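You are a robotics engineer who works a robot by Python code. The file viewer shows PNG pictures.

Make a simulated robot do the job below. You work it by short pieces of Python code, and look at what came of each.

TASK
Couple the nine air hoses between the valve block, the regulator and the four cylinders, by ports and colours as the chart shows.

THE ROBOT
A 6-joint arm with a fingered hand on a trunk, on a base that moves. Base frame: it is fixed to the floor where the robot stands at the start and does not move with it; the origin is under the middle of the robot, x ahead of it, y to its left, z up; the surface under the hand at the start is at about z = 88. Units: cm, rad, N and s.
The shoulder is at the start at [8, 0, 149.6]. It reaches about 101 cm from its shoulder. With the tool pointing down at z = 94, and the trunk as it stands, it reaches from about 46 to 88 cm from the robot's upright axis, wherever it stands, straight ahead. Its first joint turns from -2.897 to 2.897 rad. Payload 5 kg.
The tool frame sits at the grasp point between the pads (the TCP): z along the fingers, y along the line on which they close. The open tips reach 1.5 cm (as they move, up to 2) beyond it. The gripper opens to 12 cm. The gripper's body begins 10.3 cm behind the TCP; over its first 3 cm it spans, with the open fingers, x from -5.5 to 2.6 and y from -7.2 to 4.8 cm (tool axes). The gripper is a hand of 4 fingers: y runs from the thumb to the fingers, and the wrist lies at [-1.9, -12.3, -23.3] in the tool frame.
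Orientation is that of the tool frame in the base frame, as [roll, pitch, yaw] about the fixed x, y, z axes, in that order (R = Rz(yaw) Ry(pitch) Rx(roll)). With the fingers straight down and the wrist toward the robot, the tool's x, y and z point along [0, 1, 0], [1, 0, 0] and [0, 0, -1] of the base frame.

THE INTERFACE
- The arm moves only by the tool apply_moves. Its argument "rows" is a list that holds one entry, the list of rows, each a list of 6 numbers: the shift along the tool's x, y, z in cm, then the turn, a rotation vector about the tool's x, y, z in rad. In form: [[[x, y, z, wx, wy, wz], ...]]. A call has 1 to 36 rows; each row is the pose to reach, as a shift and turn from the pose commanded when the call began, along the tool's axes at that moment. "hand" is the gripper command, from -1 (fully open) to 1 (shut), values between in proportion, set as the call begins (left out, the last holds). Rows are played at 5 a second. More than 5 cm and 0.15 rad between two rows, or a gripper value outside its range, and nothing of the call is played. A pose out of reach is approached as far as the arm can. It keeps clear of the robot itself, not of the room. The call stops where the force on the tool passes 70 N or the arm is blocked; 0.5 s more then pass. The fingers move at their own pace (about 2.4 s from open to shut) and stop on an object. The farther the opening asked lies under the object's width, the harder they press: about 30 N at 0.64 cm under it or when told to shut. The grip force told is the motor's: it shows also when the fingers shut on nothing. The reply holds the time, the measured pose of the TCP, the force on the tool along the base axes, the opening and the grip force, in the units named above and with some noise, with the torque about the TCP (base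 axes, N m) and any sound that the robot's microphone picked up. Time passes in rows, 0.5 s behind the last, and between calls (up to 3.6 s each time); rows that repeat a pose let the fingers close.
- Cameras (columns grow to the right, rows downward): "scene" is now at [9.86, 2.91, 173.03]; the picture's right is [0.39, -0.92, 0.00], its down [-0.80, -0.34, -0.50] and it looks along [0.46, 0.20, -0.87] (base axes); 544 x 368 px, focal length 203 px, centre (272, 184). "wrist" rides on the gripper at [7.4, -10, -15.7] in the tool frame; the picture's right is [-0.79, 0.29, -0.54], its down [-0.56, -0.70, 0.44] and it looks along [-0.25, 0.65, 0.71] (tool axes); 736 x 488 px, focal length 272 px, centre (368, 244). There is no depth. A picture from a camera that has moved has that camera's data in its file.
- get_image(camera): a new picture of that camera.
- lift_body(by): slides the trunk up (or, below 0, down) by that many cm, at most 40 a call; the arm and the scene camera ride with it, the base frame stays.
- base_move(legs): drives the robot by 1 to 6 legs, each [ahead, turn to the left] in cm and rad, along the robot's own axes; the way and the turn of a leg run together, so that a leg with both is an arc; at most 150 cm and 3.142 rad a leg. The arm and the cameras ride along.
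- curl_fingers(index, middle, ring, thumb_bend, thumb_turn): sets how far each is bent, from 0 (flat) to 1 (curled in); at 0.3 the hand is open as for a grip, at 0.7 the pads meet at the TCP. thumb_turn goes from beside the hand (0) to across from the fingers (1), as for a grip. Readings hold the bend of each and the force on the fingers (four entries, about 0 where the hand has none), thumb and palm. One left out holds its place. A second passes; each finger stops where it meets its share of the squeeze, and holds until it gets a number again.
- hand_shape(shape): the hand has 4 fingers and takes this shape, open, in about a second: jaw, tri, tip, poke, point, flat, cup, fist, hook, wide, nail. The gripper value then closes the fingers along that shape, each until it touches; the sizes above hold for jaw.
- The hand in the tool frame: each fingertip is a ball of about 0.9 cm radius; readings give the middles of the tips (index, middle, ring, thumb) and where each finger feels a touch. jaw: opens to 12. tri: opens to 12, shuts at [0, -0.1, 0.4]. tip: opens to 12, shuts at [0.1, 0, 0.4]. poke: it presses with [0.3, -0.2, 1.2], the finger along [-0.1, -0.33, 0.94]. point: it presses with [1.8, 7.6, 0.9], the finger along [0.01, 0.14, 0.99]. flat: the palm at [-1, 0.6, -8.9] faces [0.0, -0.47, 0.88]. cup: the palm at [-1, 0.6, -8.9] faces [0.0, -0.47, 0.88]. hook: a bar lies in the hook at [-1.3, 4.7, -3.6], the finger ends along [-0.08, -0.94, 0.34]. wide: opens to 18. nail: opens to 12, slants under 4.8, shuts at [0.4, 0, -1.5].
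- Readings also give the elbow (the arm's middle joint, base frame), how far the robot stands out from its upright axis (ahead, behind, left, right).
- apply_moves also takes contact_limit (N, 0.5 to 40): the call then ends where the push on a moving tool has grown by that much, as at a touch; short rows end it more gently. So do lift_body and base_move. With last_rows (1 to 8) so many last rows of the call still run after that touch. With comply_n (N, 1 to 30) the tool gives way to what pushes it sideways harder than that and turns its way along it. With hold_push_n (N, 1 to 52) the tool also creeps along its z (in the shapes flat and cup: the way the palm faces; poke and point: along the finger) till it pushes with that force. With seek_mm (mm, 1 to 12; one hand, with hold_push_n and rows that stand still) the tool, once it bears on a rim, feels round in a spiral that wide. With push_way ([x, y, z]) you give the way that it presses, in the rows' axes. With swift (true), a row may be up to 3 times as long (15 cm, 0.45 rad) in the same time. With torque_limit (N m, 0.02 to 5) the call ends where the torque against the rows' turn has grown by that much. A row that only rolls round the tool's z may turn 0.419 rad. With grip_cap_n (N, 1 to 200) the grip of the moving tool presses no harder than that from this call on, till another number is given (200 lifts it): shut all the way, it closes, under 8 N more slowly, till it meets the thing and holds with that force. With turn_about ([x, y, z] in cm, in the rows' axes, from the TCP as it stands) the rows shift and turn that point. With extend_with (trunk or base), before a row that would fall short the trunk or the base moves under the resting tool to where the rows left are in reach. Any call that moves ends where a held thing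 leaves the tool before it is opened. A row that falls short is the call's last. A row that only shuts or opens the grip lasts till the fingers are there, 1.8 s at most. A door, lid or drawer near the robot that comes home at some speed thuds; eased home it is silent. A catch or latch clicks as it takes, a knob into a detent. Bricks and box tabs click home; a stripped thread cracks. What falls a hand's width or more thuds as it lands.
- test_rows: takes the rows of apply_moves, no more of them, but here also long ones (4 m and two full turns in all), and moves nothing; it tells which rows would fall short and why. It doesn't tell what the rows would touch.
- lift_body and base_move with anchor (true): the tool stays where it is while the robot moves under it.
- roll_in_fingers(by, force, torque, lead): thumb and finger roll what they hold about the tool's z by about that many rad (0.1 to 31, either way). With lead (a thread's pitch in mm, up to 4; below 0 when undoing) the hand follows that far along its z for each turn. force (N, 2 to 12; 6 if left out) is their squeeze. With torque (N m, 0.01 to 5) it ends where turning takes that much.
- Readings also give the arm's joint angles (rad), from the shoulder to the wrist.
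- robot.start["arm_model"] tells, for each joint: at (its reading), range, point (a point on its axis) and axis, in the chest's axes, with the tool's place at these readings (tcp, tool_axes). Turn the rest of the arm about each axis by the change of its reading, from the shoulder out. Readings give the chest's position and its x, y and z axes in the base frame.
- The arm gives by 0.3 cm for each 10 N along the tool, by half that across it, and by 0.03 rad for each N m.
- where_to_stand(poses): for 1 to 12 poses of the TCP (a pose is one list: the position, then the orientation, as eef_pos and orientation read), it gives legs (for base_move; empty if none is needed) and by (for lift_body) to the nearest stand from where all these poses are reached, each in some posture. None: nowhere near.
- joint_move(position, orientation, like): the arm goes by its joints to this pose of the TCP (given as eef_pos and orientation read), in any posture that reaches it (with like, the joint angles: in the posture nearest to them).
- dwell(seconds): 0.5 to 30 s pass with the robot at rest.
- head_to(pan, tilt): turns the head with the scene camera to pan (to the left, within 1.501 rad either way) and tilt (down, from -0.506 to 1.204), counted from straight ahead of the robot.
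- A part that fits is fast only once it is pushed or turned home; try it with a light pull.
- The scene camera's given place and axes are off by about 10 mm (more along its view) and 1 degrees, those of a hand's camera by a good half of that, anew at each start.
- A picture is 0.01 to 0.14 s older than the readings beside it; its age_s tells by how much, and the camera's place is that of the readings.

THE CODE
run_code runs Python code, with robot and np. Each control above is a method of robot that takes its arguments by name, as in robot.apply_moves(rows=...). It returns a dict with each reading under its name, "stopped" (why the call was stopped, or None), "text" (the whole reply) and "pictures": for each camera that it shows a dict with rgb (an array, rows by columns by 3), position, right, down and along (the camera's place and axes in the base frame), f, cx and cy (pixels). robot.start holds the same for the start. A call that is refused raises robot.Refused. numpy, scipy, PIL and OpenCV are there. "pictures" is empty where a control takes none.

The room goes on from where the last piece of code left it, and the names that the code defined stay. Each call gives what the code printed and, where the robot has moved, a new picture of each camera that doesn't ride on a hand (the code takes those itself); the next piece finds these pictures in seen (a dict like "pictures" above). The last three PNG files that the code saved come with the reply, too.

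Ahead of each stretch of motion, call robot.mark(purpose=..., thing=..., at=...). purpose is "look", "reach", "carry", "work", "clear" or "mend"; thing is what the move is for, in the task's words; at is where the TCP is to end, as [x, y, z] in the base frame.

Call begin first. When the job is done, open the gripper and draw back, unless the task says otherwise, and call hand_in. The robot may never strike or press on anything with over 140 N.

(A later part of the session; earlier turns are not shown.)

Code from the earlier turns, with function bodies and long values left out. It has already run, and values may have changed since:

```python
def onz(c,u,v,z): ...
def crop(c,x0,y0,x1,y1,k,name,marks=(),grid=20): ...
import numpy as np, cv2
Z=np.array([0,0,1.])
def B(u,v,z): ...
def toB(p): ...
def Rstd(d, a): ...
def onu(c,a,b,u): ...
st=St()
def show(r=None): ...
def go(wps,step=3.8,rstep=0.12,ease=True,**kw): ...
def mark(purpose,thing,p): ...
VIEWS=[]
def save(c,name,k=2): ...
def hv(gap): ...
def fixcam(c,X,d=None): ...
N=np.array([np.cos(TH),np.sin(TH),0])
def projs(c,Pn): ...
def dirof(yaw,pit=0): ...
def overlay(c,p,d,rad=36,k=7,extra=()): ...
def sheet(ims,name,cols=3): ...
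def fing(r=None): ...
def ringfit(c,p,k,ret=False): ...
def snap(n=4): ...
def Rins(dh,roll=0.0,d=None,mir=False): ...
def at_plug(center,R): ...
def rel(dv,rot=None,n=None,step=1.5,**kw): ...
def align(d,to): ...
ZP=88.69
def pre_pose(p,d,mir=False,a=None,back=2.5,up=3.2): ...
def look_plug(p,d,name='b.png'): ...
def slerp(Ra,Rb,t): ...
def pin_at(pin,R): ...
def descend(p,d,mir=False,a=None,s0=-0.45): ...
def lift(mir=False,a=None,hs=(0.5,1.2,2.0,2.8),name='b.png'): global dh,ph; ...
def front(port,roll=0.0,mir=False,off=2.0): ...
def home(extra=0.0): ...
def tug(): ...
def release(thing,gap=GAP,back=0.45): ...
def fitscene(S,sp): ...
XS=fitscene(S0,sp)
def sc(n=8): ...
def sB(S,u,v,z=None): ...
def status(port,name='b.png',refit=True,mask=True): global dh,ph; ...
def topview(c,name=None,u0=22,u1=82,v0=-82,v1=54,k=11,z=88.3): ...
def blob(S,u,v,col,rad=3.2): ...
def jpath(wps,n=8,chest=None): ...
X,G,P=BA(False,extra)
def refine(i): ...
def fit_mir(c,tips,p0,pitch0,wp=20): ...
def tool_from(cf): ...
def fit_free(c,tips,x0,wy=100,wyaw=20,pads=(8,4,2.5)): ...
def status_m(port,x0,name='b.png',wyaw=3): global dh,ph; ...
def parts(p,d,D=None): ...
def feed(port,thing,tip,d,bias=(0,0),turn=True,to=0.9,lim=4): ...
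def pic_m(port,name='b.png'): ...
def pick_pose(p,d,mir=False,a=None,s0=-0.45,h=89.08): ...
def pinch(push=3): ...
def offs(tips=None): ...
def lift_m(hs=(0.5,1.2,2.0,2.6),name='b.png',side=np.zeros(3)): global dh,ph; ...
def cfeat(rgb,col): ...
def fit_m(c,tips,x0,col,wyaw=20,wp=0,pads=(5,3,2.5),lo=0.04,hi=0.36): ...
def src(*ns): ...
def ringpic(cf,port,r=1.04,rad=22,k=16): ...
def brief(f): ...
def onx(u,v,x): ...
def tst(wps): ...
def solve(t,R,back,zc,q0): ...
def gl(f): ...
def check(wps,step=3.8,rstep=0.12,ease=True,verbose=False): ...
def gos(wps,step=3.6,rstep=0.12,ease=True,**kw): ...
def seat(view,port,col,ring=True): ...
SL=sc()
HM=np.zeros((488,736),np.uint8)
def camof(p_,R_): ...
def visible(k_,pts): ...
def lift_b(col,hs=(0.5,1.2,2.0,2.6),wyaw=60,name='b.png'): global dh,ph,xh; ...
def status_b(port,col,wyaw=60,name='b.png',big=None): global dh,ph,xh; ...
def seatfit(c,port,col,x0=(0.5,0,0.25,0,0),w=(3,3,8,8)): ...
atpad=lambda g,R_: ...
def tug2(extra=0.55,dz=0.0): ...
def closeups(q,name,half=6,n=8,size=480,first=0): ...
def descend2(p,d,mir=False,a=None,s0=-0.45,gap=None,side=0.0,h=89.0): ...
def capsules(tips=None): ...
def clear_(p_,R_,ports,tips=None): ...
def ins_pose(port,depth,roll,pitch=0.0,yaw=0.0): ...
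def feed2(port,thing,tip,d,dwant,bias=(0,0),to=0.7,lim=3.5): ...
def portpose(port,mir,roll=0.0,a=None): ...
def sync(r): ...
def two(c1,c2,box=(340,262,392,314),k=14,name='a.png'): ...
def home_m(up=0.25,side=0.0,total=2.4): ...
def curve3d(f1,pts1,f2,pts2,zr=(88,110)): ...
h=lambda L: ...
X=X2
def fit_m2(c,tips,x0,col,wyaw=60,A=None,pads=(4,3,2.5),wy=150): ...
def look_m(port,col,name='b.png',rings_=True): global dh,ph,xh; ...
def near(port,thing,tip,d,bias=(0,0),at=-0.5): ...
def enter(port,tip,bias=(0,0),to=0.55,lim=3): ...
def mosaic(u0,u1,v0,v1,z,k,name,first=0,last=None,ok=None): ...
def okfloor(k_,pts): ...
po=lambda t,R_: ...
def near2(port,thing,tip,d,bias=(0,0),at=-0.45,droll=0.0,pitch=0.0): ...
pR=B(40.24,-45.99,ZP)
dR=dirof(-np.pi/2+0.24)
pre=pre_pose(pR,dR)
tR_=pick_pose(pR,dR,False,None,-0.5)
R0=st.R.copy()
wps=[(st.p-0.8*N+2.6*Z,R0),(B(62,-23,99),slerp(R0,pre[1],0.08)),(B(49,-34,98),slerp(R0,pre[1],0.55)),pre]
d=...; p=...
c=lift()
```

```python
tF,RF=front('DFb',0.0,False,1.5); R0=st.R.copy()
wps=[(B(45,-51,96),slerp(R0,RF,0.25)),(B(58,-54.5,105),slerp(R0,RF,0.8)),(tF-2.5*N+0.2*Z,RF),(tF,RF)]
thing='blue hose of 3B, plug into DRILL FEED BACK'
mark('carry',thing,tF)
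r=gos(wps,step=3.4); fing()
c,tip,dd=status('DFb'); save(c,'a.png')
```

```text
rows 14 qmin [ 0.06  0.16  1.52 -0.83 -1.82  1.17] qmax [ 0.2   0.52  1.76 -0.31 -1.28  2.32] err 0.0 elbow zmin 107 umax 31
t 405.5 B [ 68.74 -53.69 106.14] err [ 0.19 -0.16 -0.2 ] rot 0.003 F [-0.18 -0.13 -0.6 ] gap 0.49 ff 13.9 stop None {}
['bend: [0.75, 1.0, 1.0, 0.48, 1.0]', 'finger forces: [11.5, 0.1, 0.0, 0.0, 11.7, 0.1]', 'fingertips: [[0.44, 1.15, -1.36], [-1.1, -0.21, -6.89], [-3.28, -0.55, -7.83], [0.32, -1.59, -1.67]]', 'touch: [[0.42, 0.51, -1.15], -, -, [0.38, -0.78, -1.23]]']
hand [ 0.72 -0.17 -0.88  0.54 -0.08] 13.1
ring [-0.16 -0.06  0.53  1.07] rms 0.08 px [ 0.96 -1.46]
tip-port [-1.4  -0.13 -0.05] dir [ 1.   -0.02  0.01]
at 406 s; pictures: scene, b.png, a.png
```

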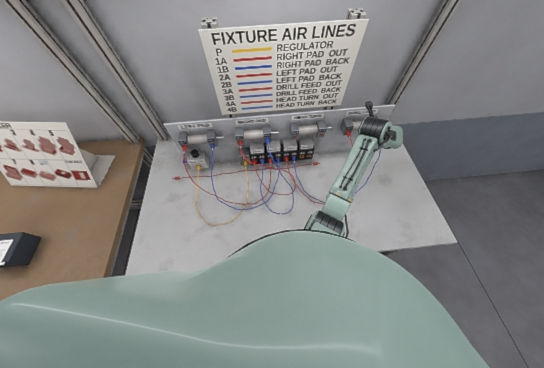

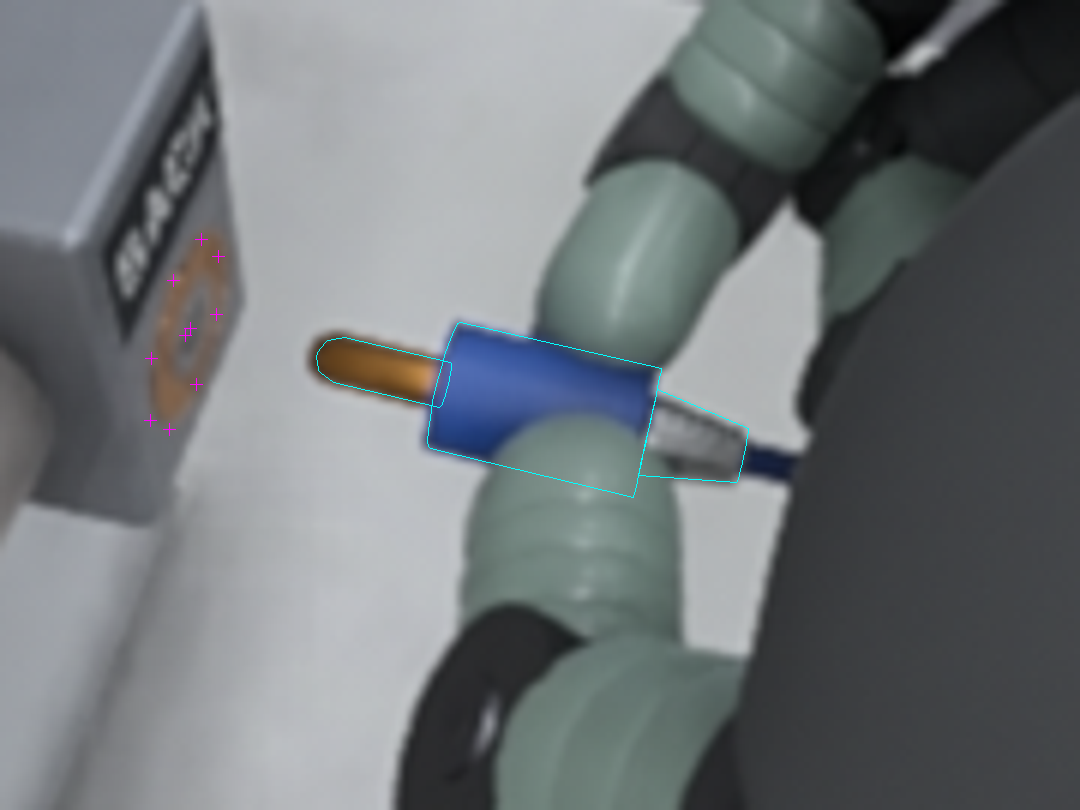

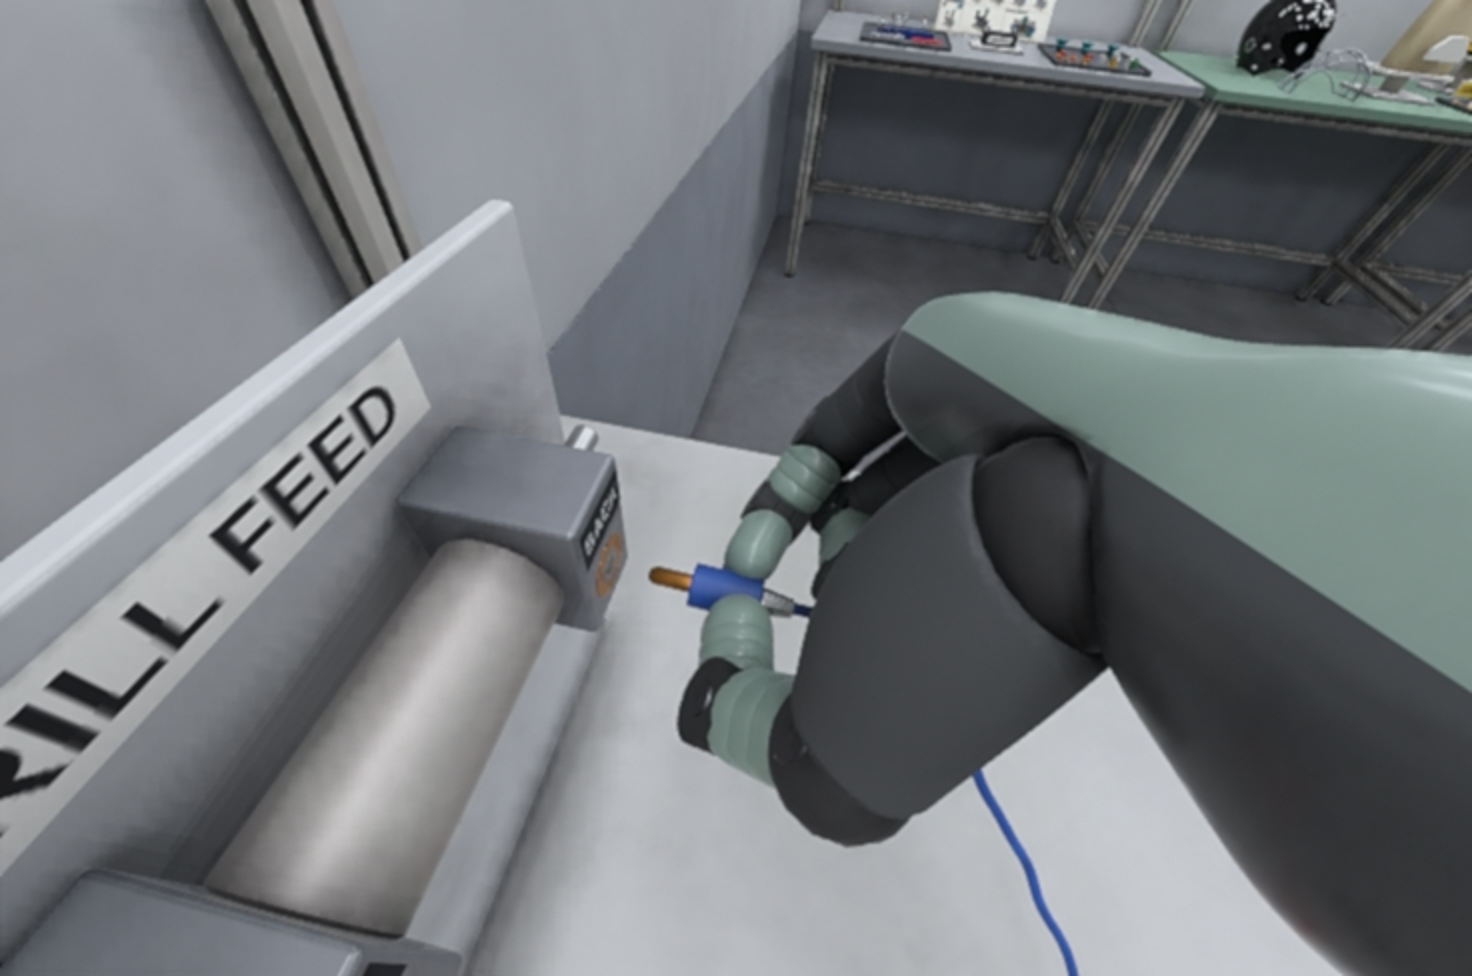

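```python
r=near2('DFb',thing,tip,dd,bias=(-0.14,-0.03))
c,tip,dd=status('DFb')
xr,rms=ringfit(fixcam(c,X),P['DFb'],'DFb',True); print(xr[:2],rms)
```

```text
t 406.3 B [ 69.6  -53.65 106.27] err [ 0.09 -0.04 -0.1 ] rot 0.010 F [ 0.4 -0.1 -1.3] gap 0.49 ff 13.9 stop None {}
hand [ 0.72 -0.17 -0.88  0.54 -0.08] 13.2
ring [-0.11 -0.19  0.52  1.07] rms 0.09 px [0.77 0.13]
tip-port [-0.57 -0.02 -0.01] dir [ 1.   -0.01 -0.  ]
[-0.11 -0.19] 0.09286402346905695
at 406 s; pictures: scene, b.png
```

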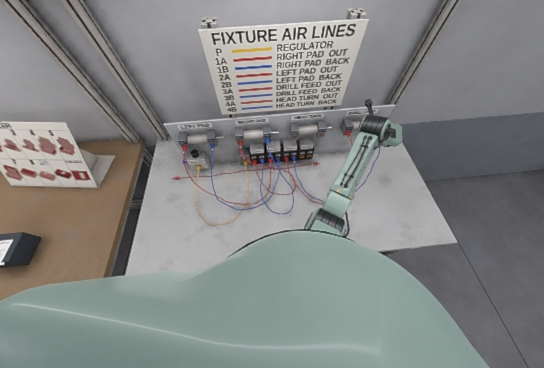

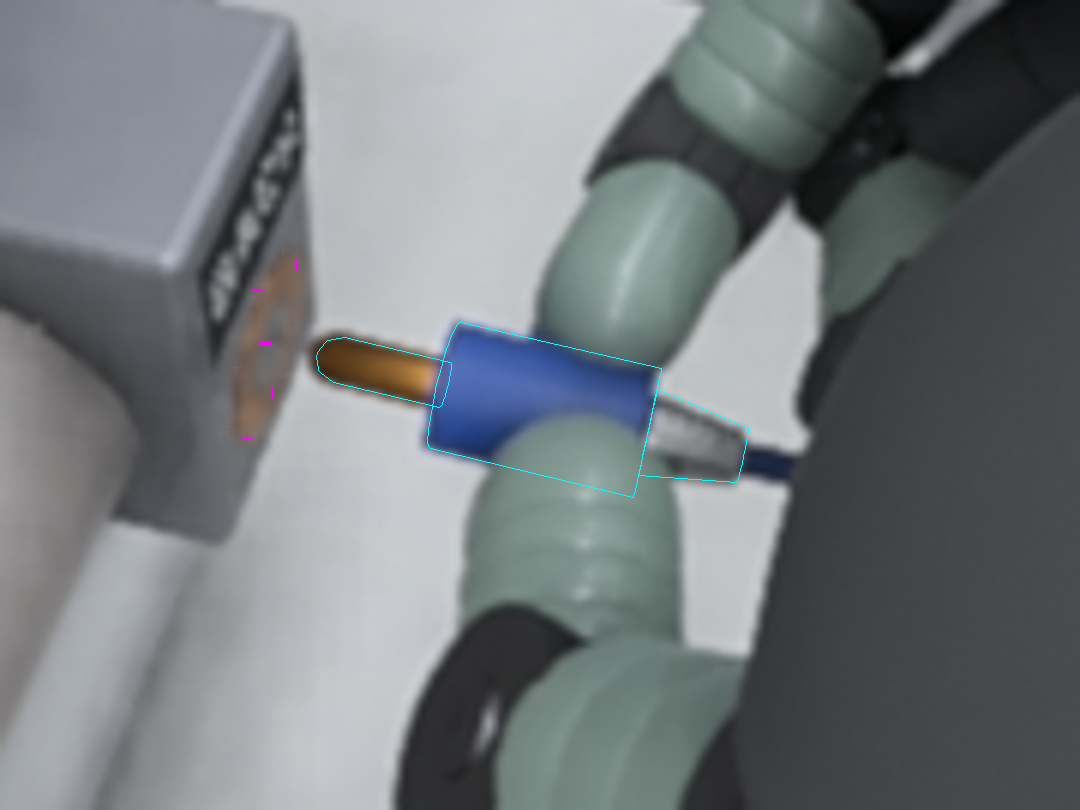

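```python
cA=c
dep=enter('DFb',tip,bias=(-0.02,-0.02),to=0.45,lim=3.5); fing()
c,tip,dd=status('DFb'); two(cA,c,box=(310,268,362,312),k=14)
```

```text
t 407.7 B [ 70.49 -53.75 106.17] err [-0.03 -0.14 -0.19] rot 0.003 F [-2.85 -0.84  0.4 ] gap 0.52 ff 13.9 stop None {}
depth 0.33
['bend: [0.75, 1.0, 1.0, 0.48, 1.0]', 'finger forces: [12.1, 0.1, 0.0, 0.0, 11.3, 0.0]', 'fingertips: [[0.44, 1.15, -1.36], [-1.1, -0.21, -6.89], [-3.28, -0.55, -7.83], [0.32, -1.59, -1.67]]', 'touch: [[0.37, 0.43, -1.04], -, -, [0.31, -0.78, -1.34]]']
hand [ 0.69 -0.17 -0.87  0.53 -0.07] 11.7
ring [-0.21 -0.39 -0.    1.14] rms 0.32 px [1.18 0.61]
tip-port [ 0.27 -0.06 -0.16] dir [ 1.   -0.02  0.01]
at 408 s; pictures: scene, b.png, a.png
```

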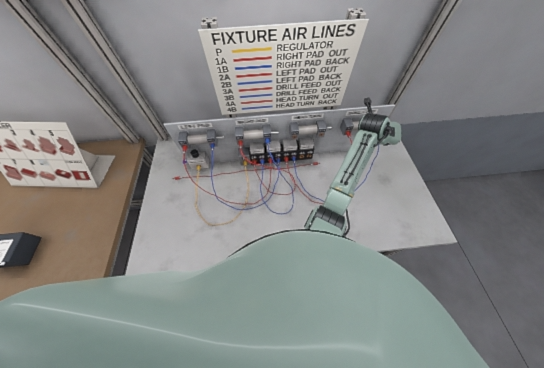

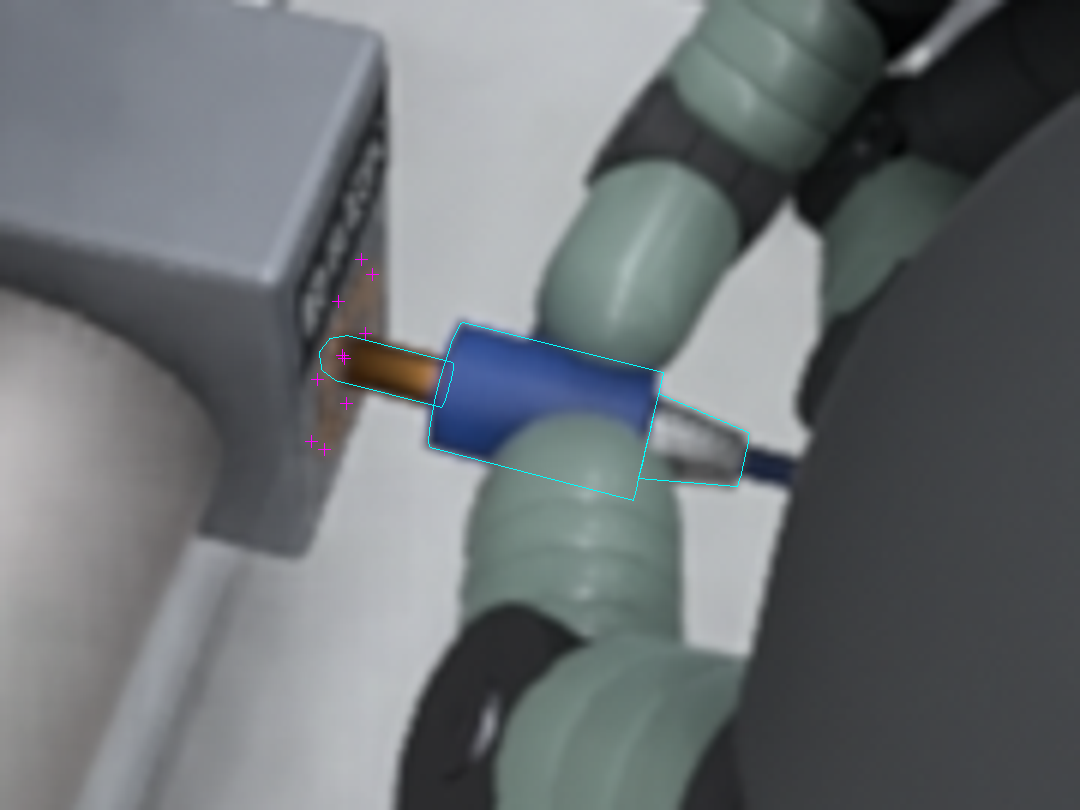

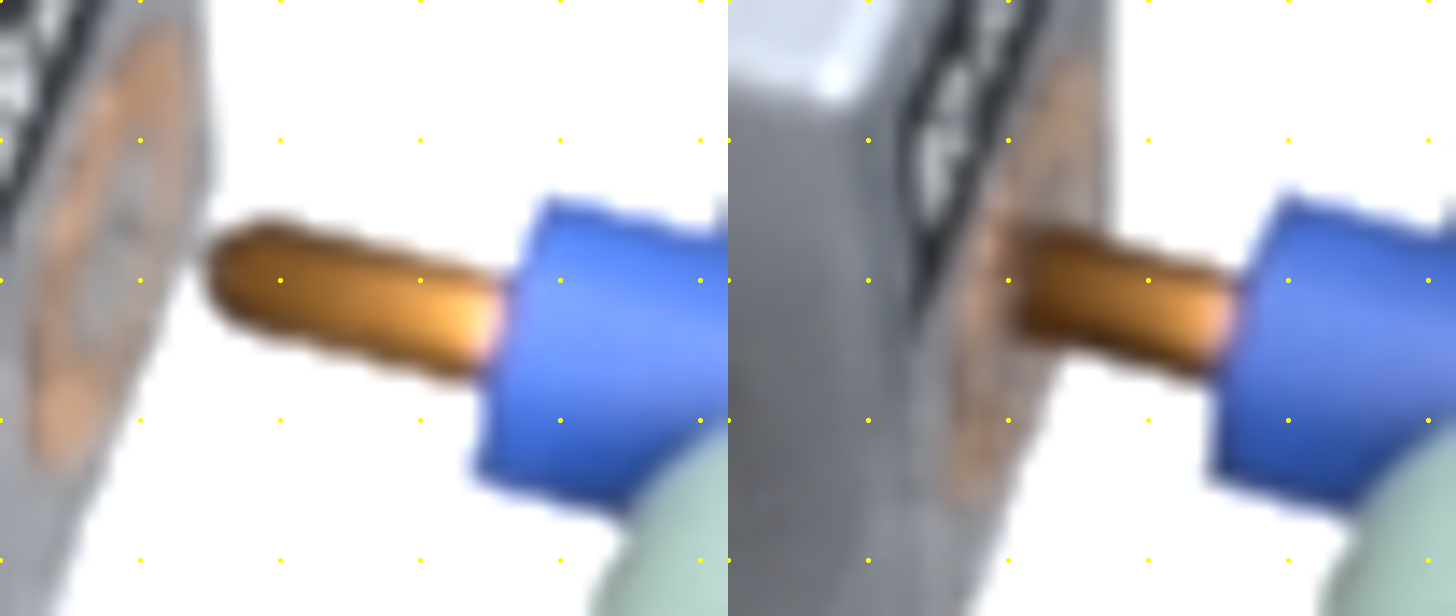

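```python
r=home_m(0.05,0,total=2.45)
c=snap(4); crop(c,300,230,420,340,7,'b.png')
```

```text
t 409.7 B [ 71.87 -53.66 106.39] err [-0.74  0.09  0.17] rot 0.007 F [-19.67   4.25  -0.8 ] gap 0.42 ff 30.2 stop None {'heard': 'snap'}
['bend: [0.74, 1.0, 1.0, 0.48, 1.0]', 'finger forces: [28.1, 0.0, 0.1, 0.1, 30.1, 0.0]', 'fingertips: [[0.44, 1.15, -1.36], [-1.1, -0.21, -6.89], [-3.28, -0.55, -7.83], [-0.1, -1.46, -1.74]]', 'touch: [[0.3, 0.56, -0.83], -, -, [0.21, -0.81, -0.97]]', 'heard: snap']
depth 1.71
at 410 s; pictures: scene, b.png
```

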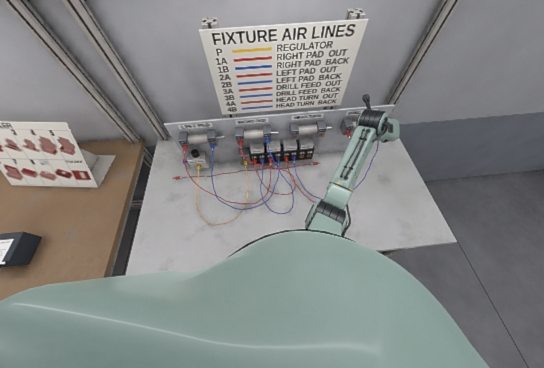

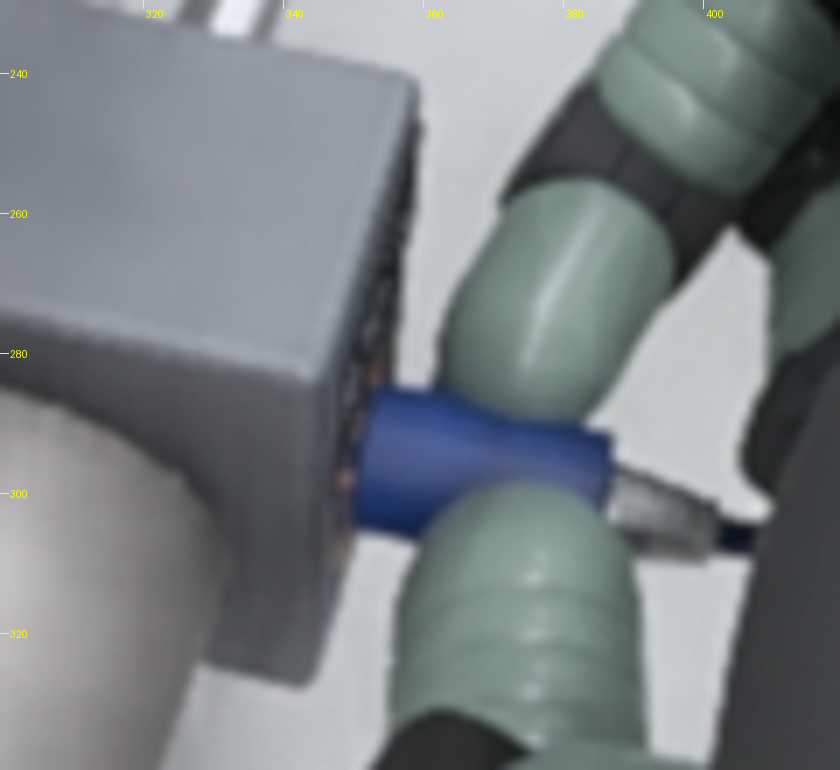

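```python
mark('work','blue hose at DRILL FEED BACK, light pull',st.p-1.4*N)
r=tug2(extra=0.33); fing()
c=snap(4); crop(c,300,230,420,340,7,'b.png')
if toB(r['wrist_force'])[0]>3:
    release('blue hose at DRILL FEED BACK',gap=2.5,back=0.45); show(); fing()
    S=sc(8); topview(S,'a.png'); print(blob(S,70.5,35.3,'r'),blob(S,71.3,-31.6,'r'))
```

```text
t 410.6 B [ 71.59 -53.73 106.29] err [0.46 0.02 0.07] rot 0.005 F [ 6.94 -0.03  1.1 ] gap 0.33 ff 30.6 stop None {}
['bend: [0.74, 1.0, 1.0, 0.48, 1.0]', 'finger forces: [26.8, 0.1, 0.1, 0.0, 24.7, 0.0]', 'fingertips: [[0.47, 1.03, -1.31], [-1.18, -0.22, -7.0], [-3.28, -0.55, -7.83], [0.11, -1.46, -1.65]]', 'touch: [[0.4, 0.5, -0.91], -, -, [0.32, -0.87, -0.94]]']
gap 2.91
t 411.9 B [ 71.79 -53.77 106.1 ] err [0. 0. 0.] rot 0.000 F [ 0.17 -0.32  0.5 ] gap 2.91 ff 0.0 stop None {}
['bend: [0.71, 0.95, 0.97, 0.48, 1.0]', 'finger forces: [0.0, 0.1, 0.1, 0.0, 0.0, 0.0]', 'fingertips: [[0.41, 2.32, -1.48], [-1.12, -0.55, -5.95], [-3.32, -0.89, -6.9], [0.23, -2.47, -1.57]]']
[70.4  35.29 88.69] [ 71.25 -31.65  88.69]
at 412 s; pictures: scene, b.png, a.png
```

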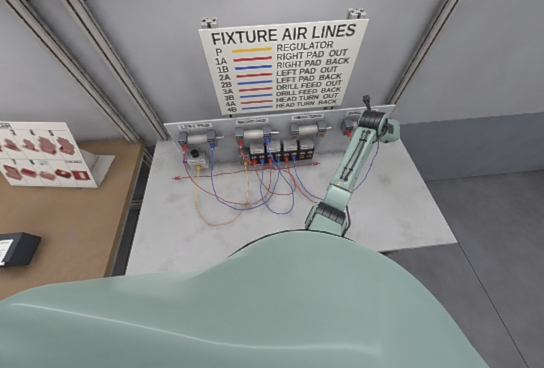

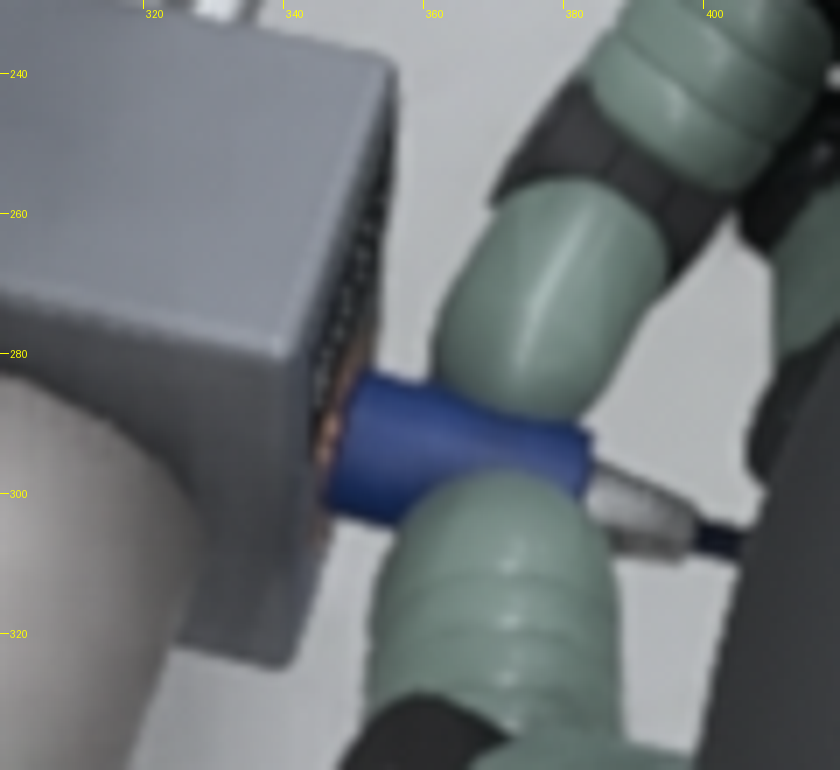

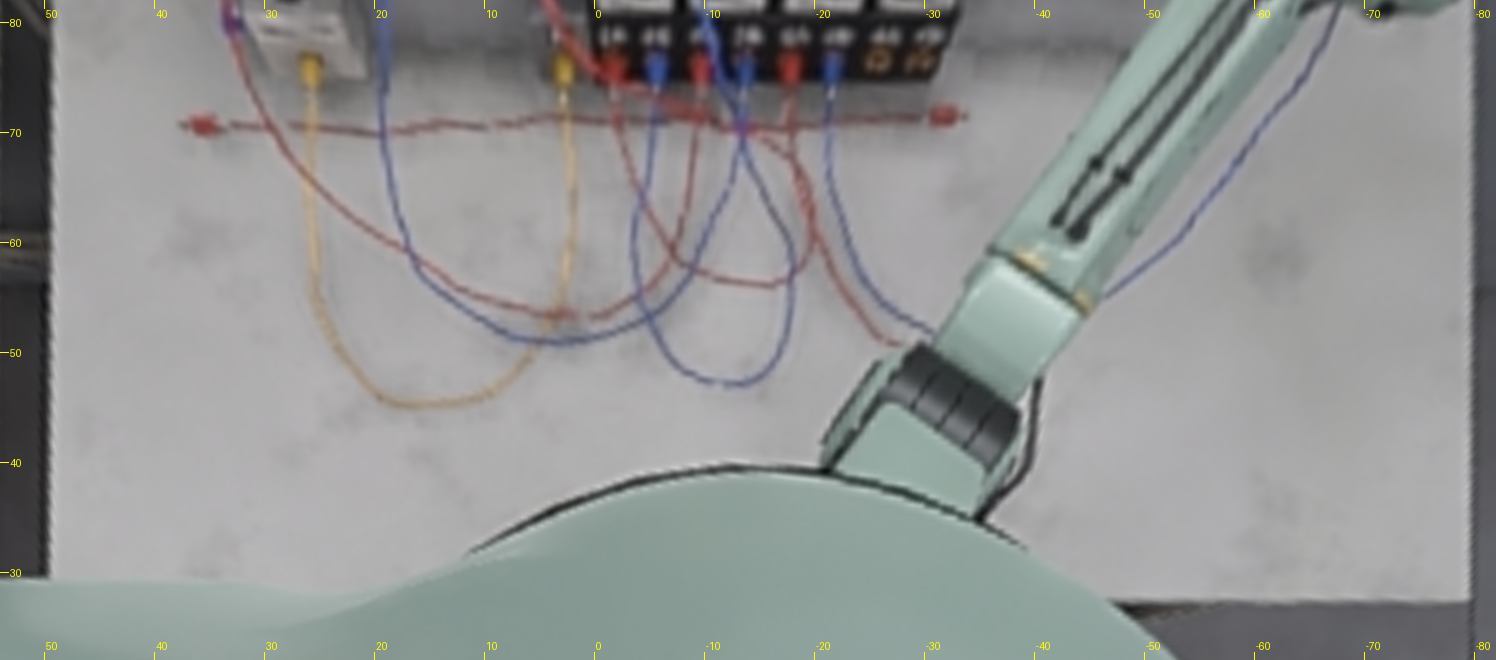

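```python
crop(S,150,90,290,200,9,'a.png')
L=[]
for i,v in enumerate(VIEWS):
    cf_=fixcam(v,X); q=B(76,31,93.5); z=(q-cf_['position'])@cf_['along']
    if z<3: continue
    uv=projs(cf_,[q])[0]
    if 10<uv[0]<726 and 10<uv[1]<478 and not HM[int(uv[1]),int(uv[0])]: L.append((i,round(z),toB(cf_['position']).round(0).tolist(),uv.round(0).tolist()))
for l in L: print(l)
```

```text
(3, 41, [50.0, -4.0, 120.0], [186.0, 168.0])
(4, 37, [50.0, 16.0, 117.0], [307.0, 190.0])
(5, 27, [58.0, 11.0, 109.0], [220.0, 176.0])
(6, 24, [58.0, 12.0, 105.0], [213.0, 144.0])
(7, 25, [58.0, 11.0, 106.0], [218.0, 148.0])
(8, 24, [58.0, 11.0, 105.0], [217.0, 143.0])
(9, 25, [58.0, 11.0, 105.0], [225.0, 139.0])
(10, 26, [58.0, 11.0, 107.0], [231.0, 154.0])
(11, 26, [58.0, 11.0, 107.0], [231.0, 155.0])
(12, 23, [58.0, 12.0, 103.0], [225.0, 108.0])
(13, 23, [58.0, 12.0, 103.0], [224.0, 108.0])
(14, 25, [58.0, 12.0, 106.0], [235.0, 138.0])
(15, 25, [58.0, 12.0, 106.0], [235.0, 138.0])
(22, 30, [53.0, -4.0, 107.0], [114.0, 90.0])
(23, 29, [53.0, -1.0, 106.0], [128.0, 88.0])
(27, 33, [38.0, 40.0, 107.0], [539.0, 123.0])
(28, 32, [38.0, 43.0, 106.0], [570.0, 120.0])
(29, 15, [68.0, 28.0, 110.0], [205.0, 394.0])
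(30, 14, [71.0, 28.0, 110.0], [262.0, 403.0])
(40, 31, [53.0, -1.0, 92.0], [479.0, 71.0])
(41, 31, [53.0, -1.0, 92.0], [482.0, 71.0])
(42, 31, [53.0, -1.0, 92.0], [480.0, 73.0])
(57, 32, [55.0, 15.0, 115.0], [288.0, 304.0])
(58, 32, [55.0, 15.0, 115.0], [288.0, 304.0])
(59, 30, [59.0, 15.0, 115.0], [284.0, 292.0])
(60, 29, [60.0, 16.0, 115.0], [273.0, 287.0])
(61, 29, [60.0, 15.0, 115.0], [277.0, 291.0])
(62, 29, [60.0, 15.0, 115.0], [278.0, 290.0])
(63, 40, [29.0, 41.0, 107.0], [500.0, 91.0])
(64, 39, [30.0, 43.0, 106.0], [521.0, 88.0])
(65, 31, [51.0, 17.0, 124.0], [125.0, 313.0])
(76, 39, [55.0, 5.0, 114.0], [322.0, 242.0])
(77, 37, [59.0, 4.0, 115.0], [311.0, 220.0])
(78, 37, [58.0, 4.0, 113.0], [322.0, 223.0])
(79, 35, [59.0, 4.0, 111.0], [305.0, 203.0])
(80, 35, [59.0, 4.0, 111.0], [306.0, 203.0])
(81, 35, [59.0, 4.0, 111.0], [305.0, 203.0])
(82, 36, [34.0, -0.0, 106.0], [135.0, 56.0])
(83, 34, [34.0, 2.0, 103.0], [140.0, 28.0])
(84, 36, [34.0, 2.0, 106.0], [150.0, 54.0])
(99, 48, [56.0, -7.0, 115.0], [349.0, 203.0])
(100, 46, [58.0, -7.0, 114.0], [344.0, 188.0])
(101, 45, [60.0, -7.0, 115.0], [337.0, 181.0])
(102, 45, [59.0, -7.0, 115.0], [339.0, 182.0])
(105, 55, [56.0, -18.0, 114.0], [360.0, 172.0])
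(106, 54, [58.0, -18.0, 114.0], [359.0, 157.0])
(122, 79, [55.0, -52.0, 115.0], [408.0, 112.0])
(123, 79, [55.0, -52.0, 115.0], [408.0, 111.0])
(124, 78, [57.0, -52.0, 116.0], [406.0, 105.0])
(125, 77, [58.0, -52.0, 116.0], [405.0, 101.0])
(126, 76, [59.0, -52.0, 116.0], [402.0, 97.0])
(127, 76, [60.0, -52.0, 116.0], [402.0, 95.0])
(128, 76, [60.0, -52.0, 116.0], [403.0, 95.0])
(129, 39, [46.0, -27.0, 107.0], [56.0, 36.0])
(130, 38, [45.0, -25.0, 106.0], [55.0, 32.0])
(136, 41, [31.0, 17.0, 107.0], [358.0, 67.0])
(137, 39, [31.0, 19.0, 104.0], [392.0, 48.0])
(138, 40, [31.0, 19.0, 106.0], [389.0, 68.0])
at 412 s; pictures: a.png
```

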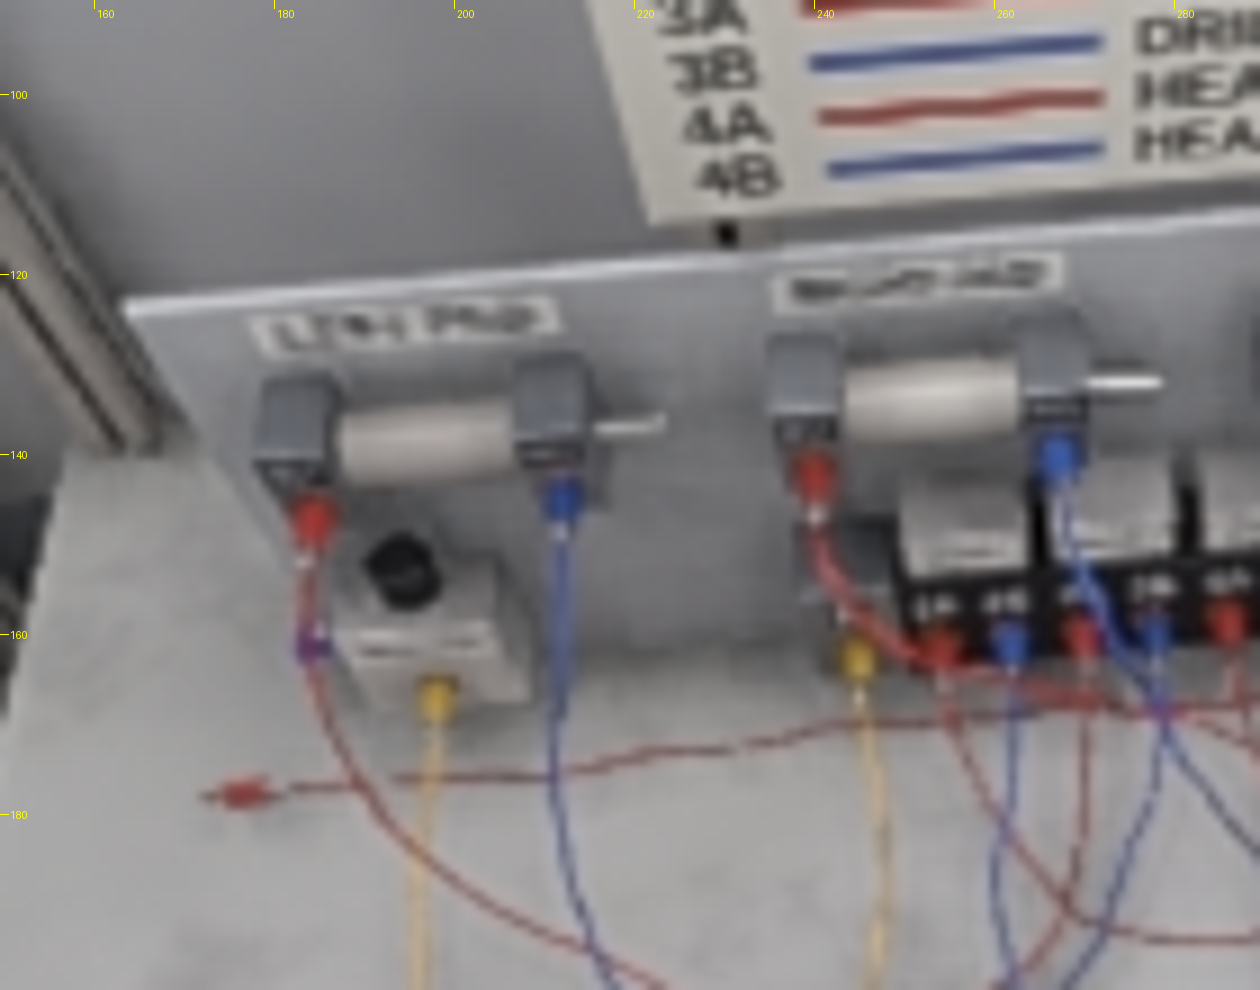

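```python
print({k:toB(P[k]).round(2).tolist() for k in ('REG','LPo','LPb','P','4A','4B','HTo','HTb')})
crop(VIEWS[30],150,290,400,488,5,'a.png'); crop(VIEWS[27],440,20,660,200,5,'b.png'); crop(VIEWS[60],180,120,400,360,4,'c.png')
```

```text
{'REG': [73.03, 24.09, 93.51], 'LPo': [73.02, 25.18, 107.33], 'LPb': [72.98, 13.99, 107.33], 'P': [72.94, 2.61, 93.52], '4A': [72.83, -24.34, 93.54], '4B': [72.82, -27.93, 93.54], 'HTo': [72.85, -19.78, 107.33], 'HTb': [72.81, -30.99, 107.33]}
at 412 s; pictures: a.png, b.png, c.png
```

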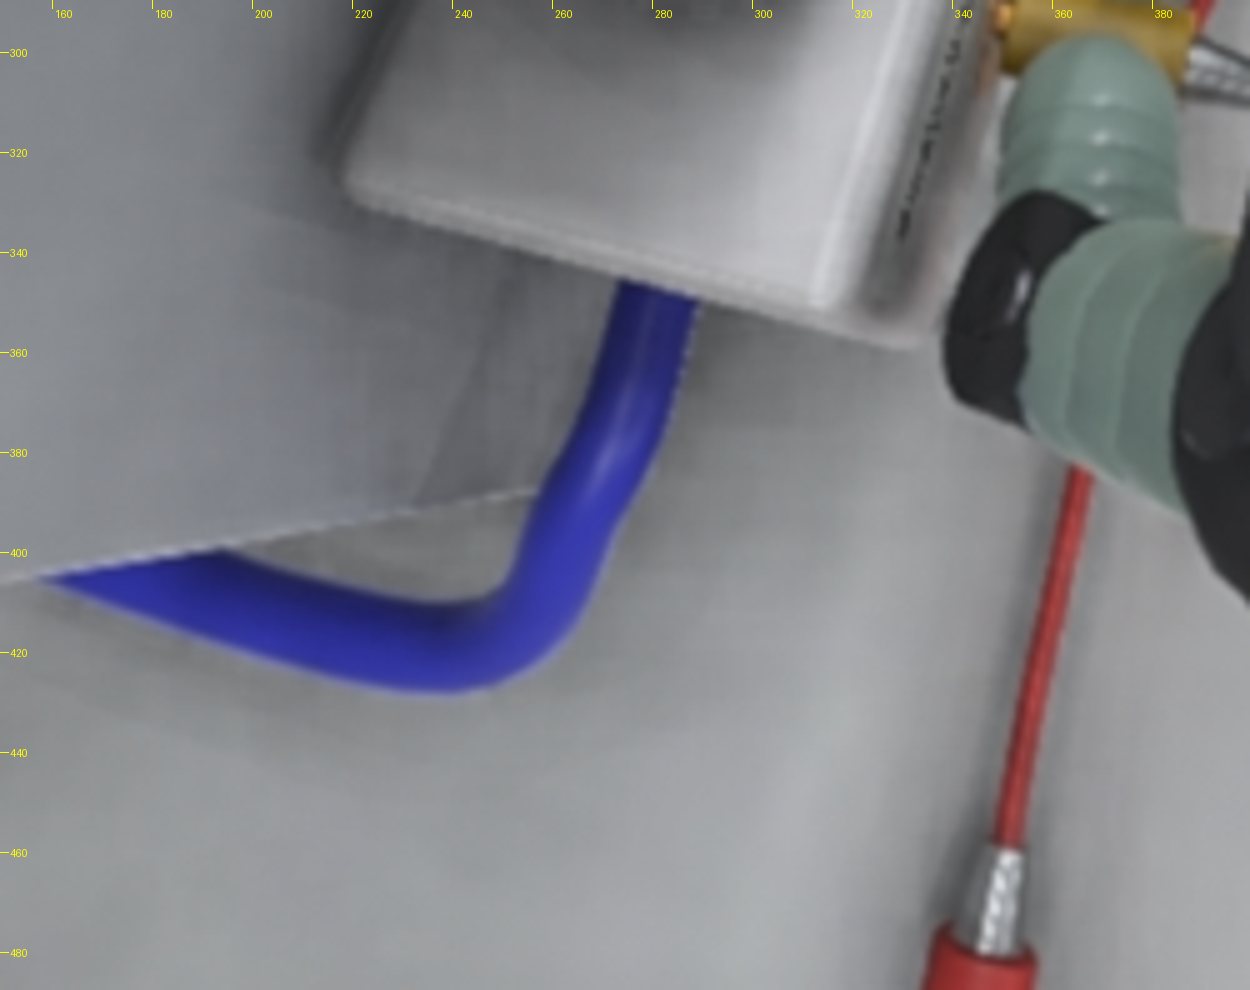

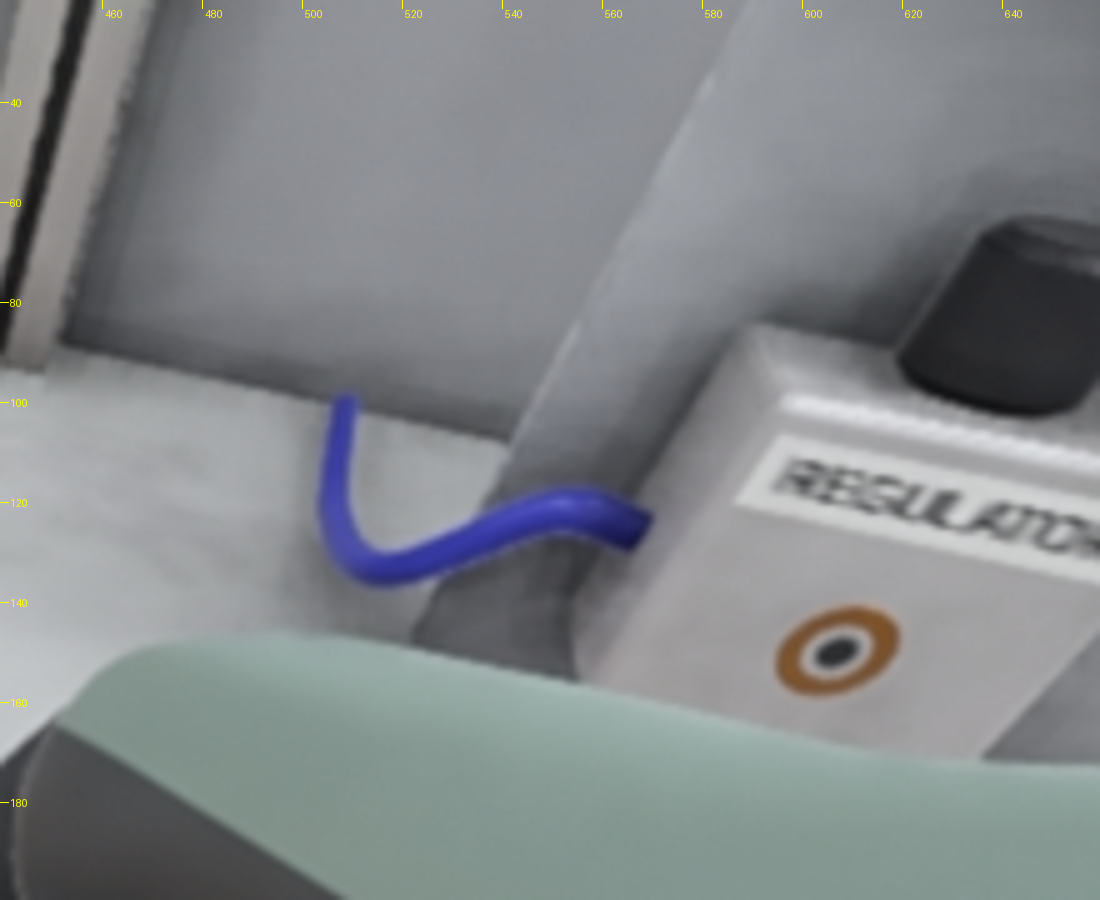

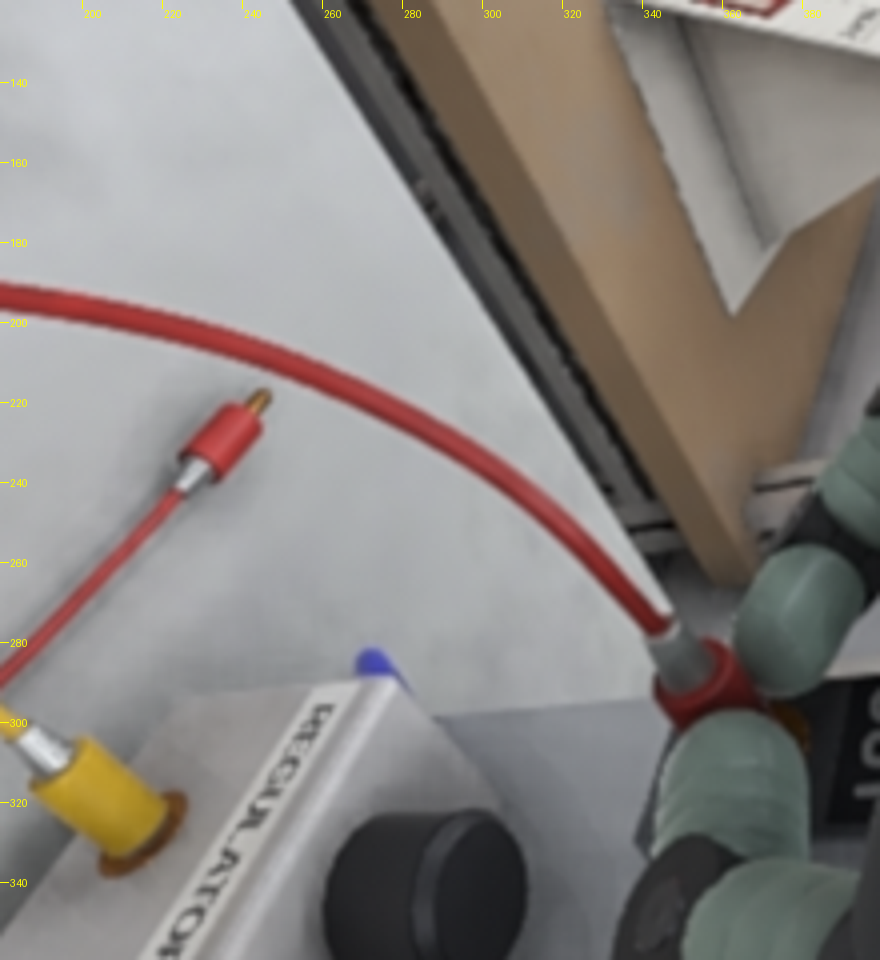

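```python
f30,f27,f60=[fixcam(VIEWS[i],X) for i in (30,27,60)]
def tri2(obs):
    A=np.zeros((3,3)); b=np.zeros(3)
    for c_,u_,v_ in obs:
        d=np.array(c_['along'])+(u_-c_['cx'])/c_['f']*np.array(c_['right'])+(v_-c_['cy'])/c_['f']*np.array(c_['down']); d/=np.linalg.norm(d); M=np.eye(3)-np.outer(d,d); A+=M; b+=M@np.array(c_['position'])
    q=np.linalg.solve(A,b); return toB(q).round(2),[(projs(c_,[q])[0]-(u_,v_)).round(1).tolist() for c_,u_,v_ in obs]
print('reg top front left',tri2([(f30,314,353),(f27,595,100),(f60,278,289)]))
print('reg top back left',tri2([(f30,218,329),(f27,590,84)]))
print('pipe knee',tri2([(f30,271,380),(f27,554,121)]))
print('pipe elbow',tri2([(f30,248,415),(f27,513,131)]))
print('panel foot',tri2([(f30,257,387),(f27,521,148)]))
for nm,(a_,b_) in dict(paneltopL=(163.5,124.5)).items(): print(nm,toB(onu(S,a_+0.5,b_+0.5,78.0)))
for u_ in (80,84,88,92): print('chart bottom-left if u',u_,toB(onu(S,222,114.5,u_)),'top',toB(onu(S,199,29,u_)))
s0f=fixcam(dict(robot.start['pictures']['scene']),XS)
print('chart bl',tri2([(S,222,114.5),(s0f,231.5,111.5),(fixcam(SL,XS),516,234)]))
print('chart tl',tri2([(S,199,29),(s0f,214,32)]))
```

```text
reg top front left (array([73.31, 28.05, 97.79]), [[-0.6, 0.8], [-0.4, -1.5], [-1.7, 0.2]])
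reg top back left (array([77.62, 28.03, 97.99]), [[0.1, -1.1], [-0.8, -0.6]])
pipe knee (array([75.78, 29.77, 94.22]), [[-0.5, -0.5], [-0.5, -0.5]])
pipe elbow (array([77.47, 32.66, 91.25]), [[-7.1, 8.6], [2.7, 1.9]])
panel foot (array([78.06, 31.01, 89.28]), [[-1.7, 1.1], [0.2, -0.0]])
paneltopL [ 78.    30.76 114.48]
chart bottom-left if u 80 [ 80.     8.39 115.53] top [ 80.     8.2  144.23]
chart bottom-left if u 84 [ 84.     9.2  112.15] top [ 84.     8.99 142.62]
chart bottom-left if u 88 [ 88.    10.   108.77] top [ 88.     9.78 141.  ]
chart bottom-left if u 92 [ 92.    10.8  105.38] top [ 92.    10.57 139.39]
chart bl (array([ 78.72,   7.91, 116.35]), [[0.2, 0.0], [-0.6, -0.2], [-0.6, -1.7]])
chart tl (array([ 75.4 ,   7.3 , 146.04]), [[-0.5, -0.3], [-0.5, -0.7]])
at 412 s; pictures: none, as the robot has not moved
```

```python
R0=st.R.copy(); Rl=Rstd(dirof(0.15),0.6)
look=(B(83.5,19.5,120),Rl)
print('cam',toB(camof(*look)['position']),toB(camof(*look)['along']))
wps=[(st.p-0.8*N+2.6*Z,R0),(B(64,-46,115),slerp(R0,Rl,0.2)),(B(63,-12,119),slerp(R0,Rl,0.6)),(B(69,16,120.5),Rl),look]
if check(wps):
    mark('look','missing blue hose, behind the panel',look[0])
    r=go(wps,step=4.2)
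    c=snap(6); save(c,'a.png')
```

```text
cam [ 79.53  27.88 135.84] [ 0.29 -0.61 -0.73]
rows 27 qmin [-1.17  0.32  1.18 -0.99 -2.01  1.06] qmax [ 0.14  0.9   2.31 -0.28 -1.26  1.9 ] err 1.0 elbow zmin 110 umax 41
would fall short: row 16, 17, 18, 19, 20, 21 (row 16: joint 5 at its end (1 is at the shoulder); short by 3.7 cm and 0.017 rad; another posture of the arm reaches the last pose; with extend_with the robot looks for a place from which the rows are in reach)
at 412 s; pictures: scene
```

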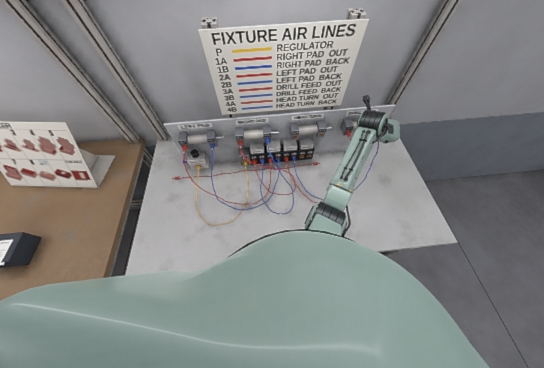

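```python
print('bench rear edge',toB(onz(f27,480,94,88.03)),toB(onz(f27,535,107,88.03)))
Rl=Rstd(dirof(0.05),0.68); Rmid=Rstd(dirof(0.1),0.85)
look=(B(86.5,18.5,121),Rl)
print('cam',toB(camof(*look)['position']),toB(camof(*look)['along']))
wps=[(st.p-0.8*N+2.6*Z,R0),(B(66,-45,114.5),slerp(R0,Rmid,0.5)),(B(66,-12,117.5),Rmid),(B(72,16.5,120),Rmid),look]
ok=check(wps)
```

```text
bench rear edge [100.32  38.31  88.03] [99.71 27.91 88.03]
cam [ 82.13  27.17 136.57] [ 0.28 -0.64 -0.72]
rows 27 qmin [-1.19  0.16  1.02 -1.03 -1.81  1.11] qmax [ 0.15  0.97  2.3  -0.19 -1.26  2.06] err 0.0 elbow zmin 107 umax 42
at 412 s; pictures: scene
```

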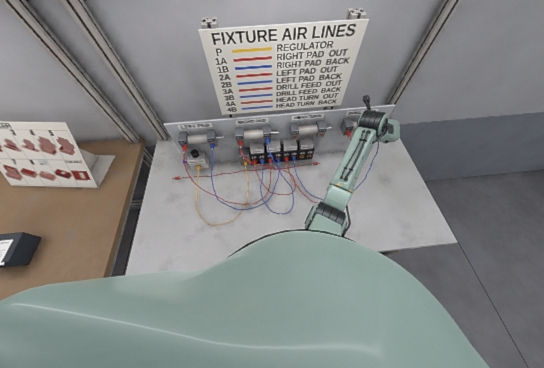

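```python
mark('look','missing blue hose, behind the panel',look[0])
r=go(wps,step=4.2)
c=snap(6); save(c,'a.png')
```

```text
t 417.2 B [ 86.66  18.6  121.3 ] err [0.16 0.1  0.3 ] rot 0.006 F [0.54 0.16 0.3 ] gap 2.52 ff 0.1 stop None {}
at 417 s; pictures: scene, a.png
```

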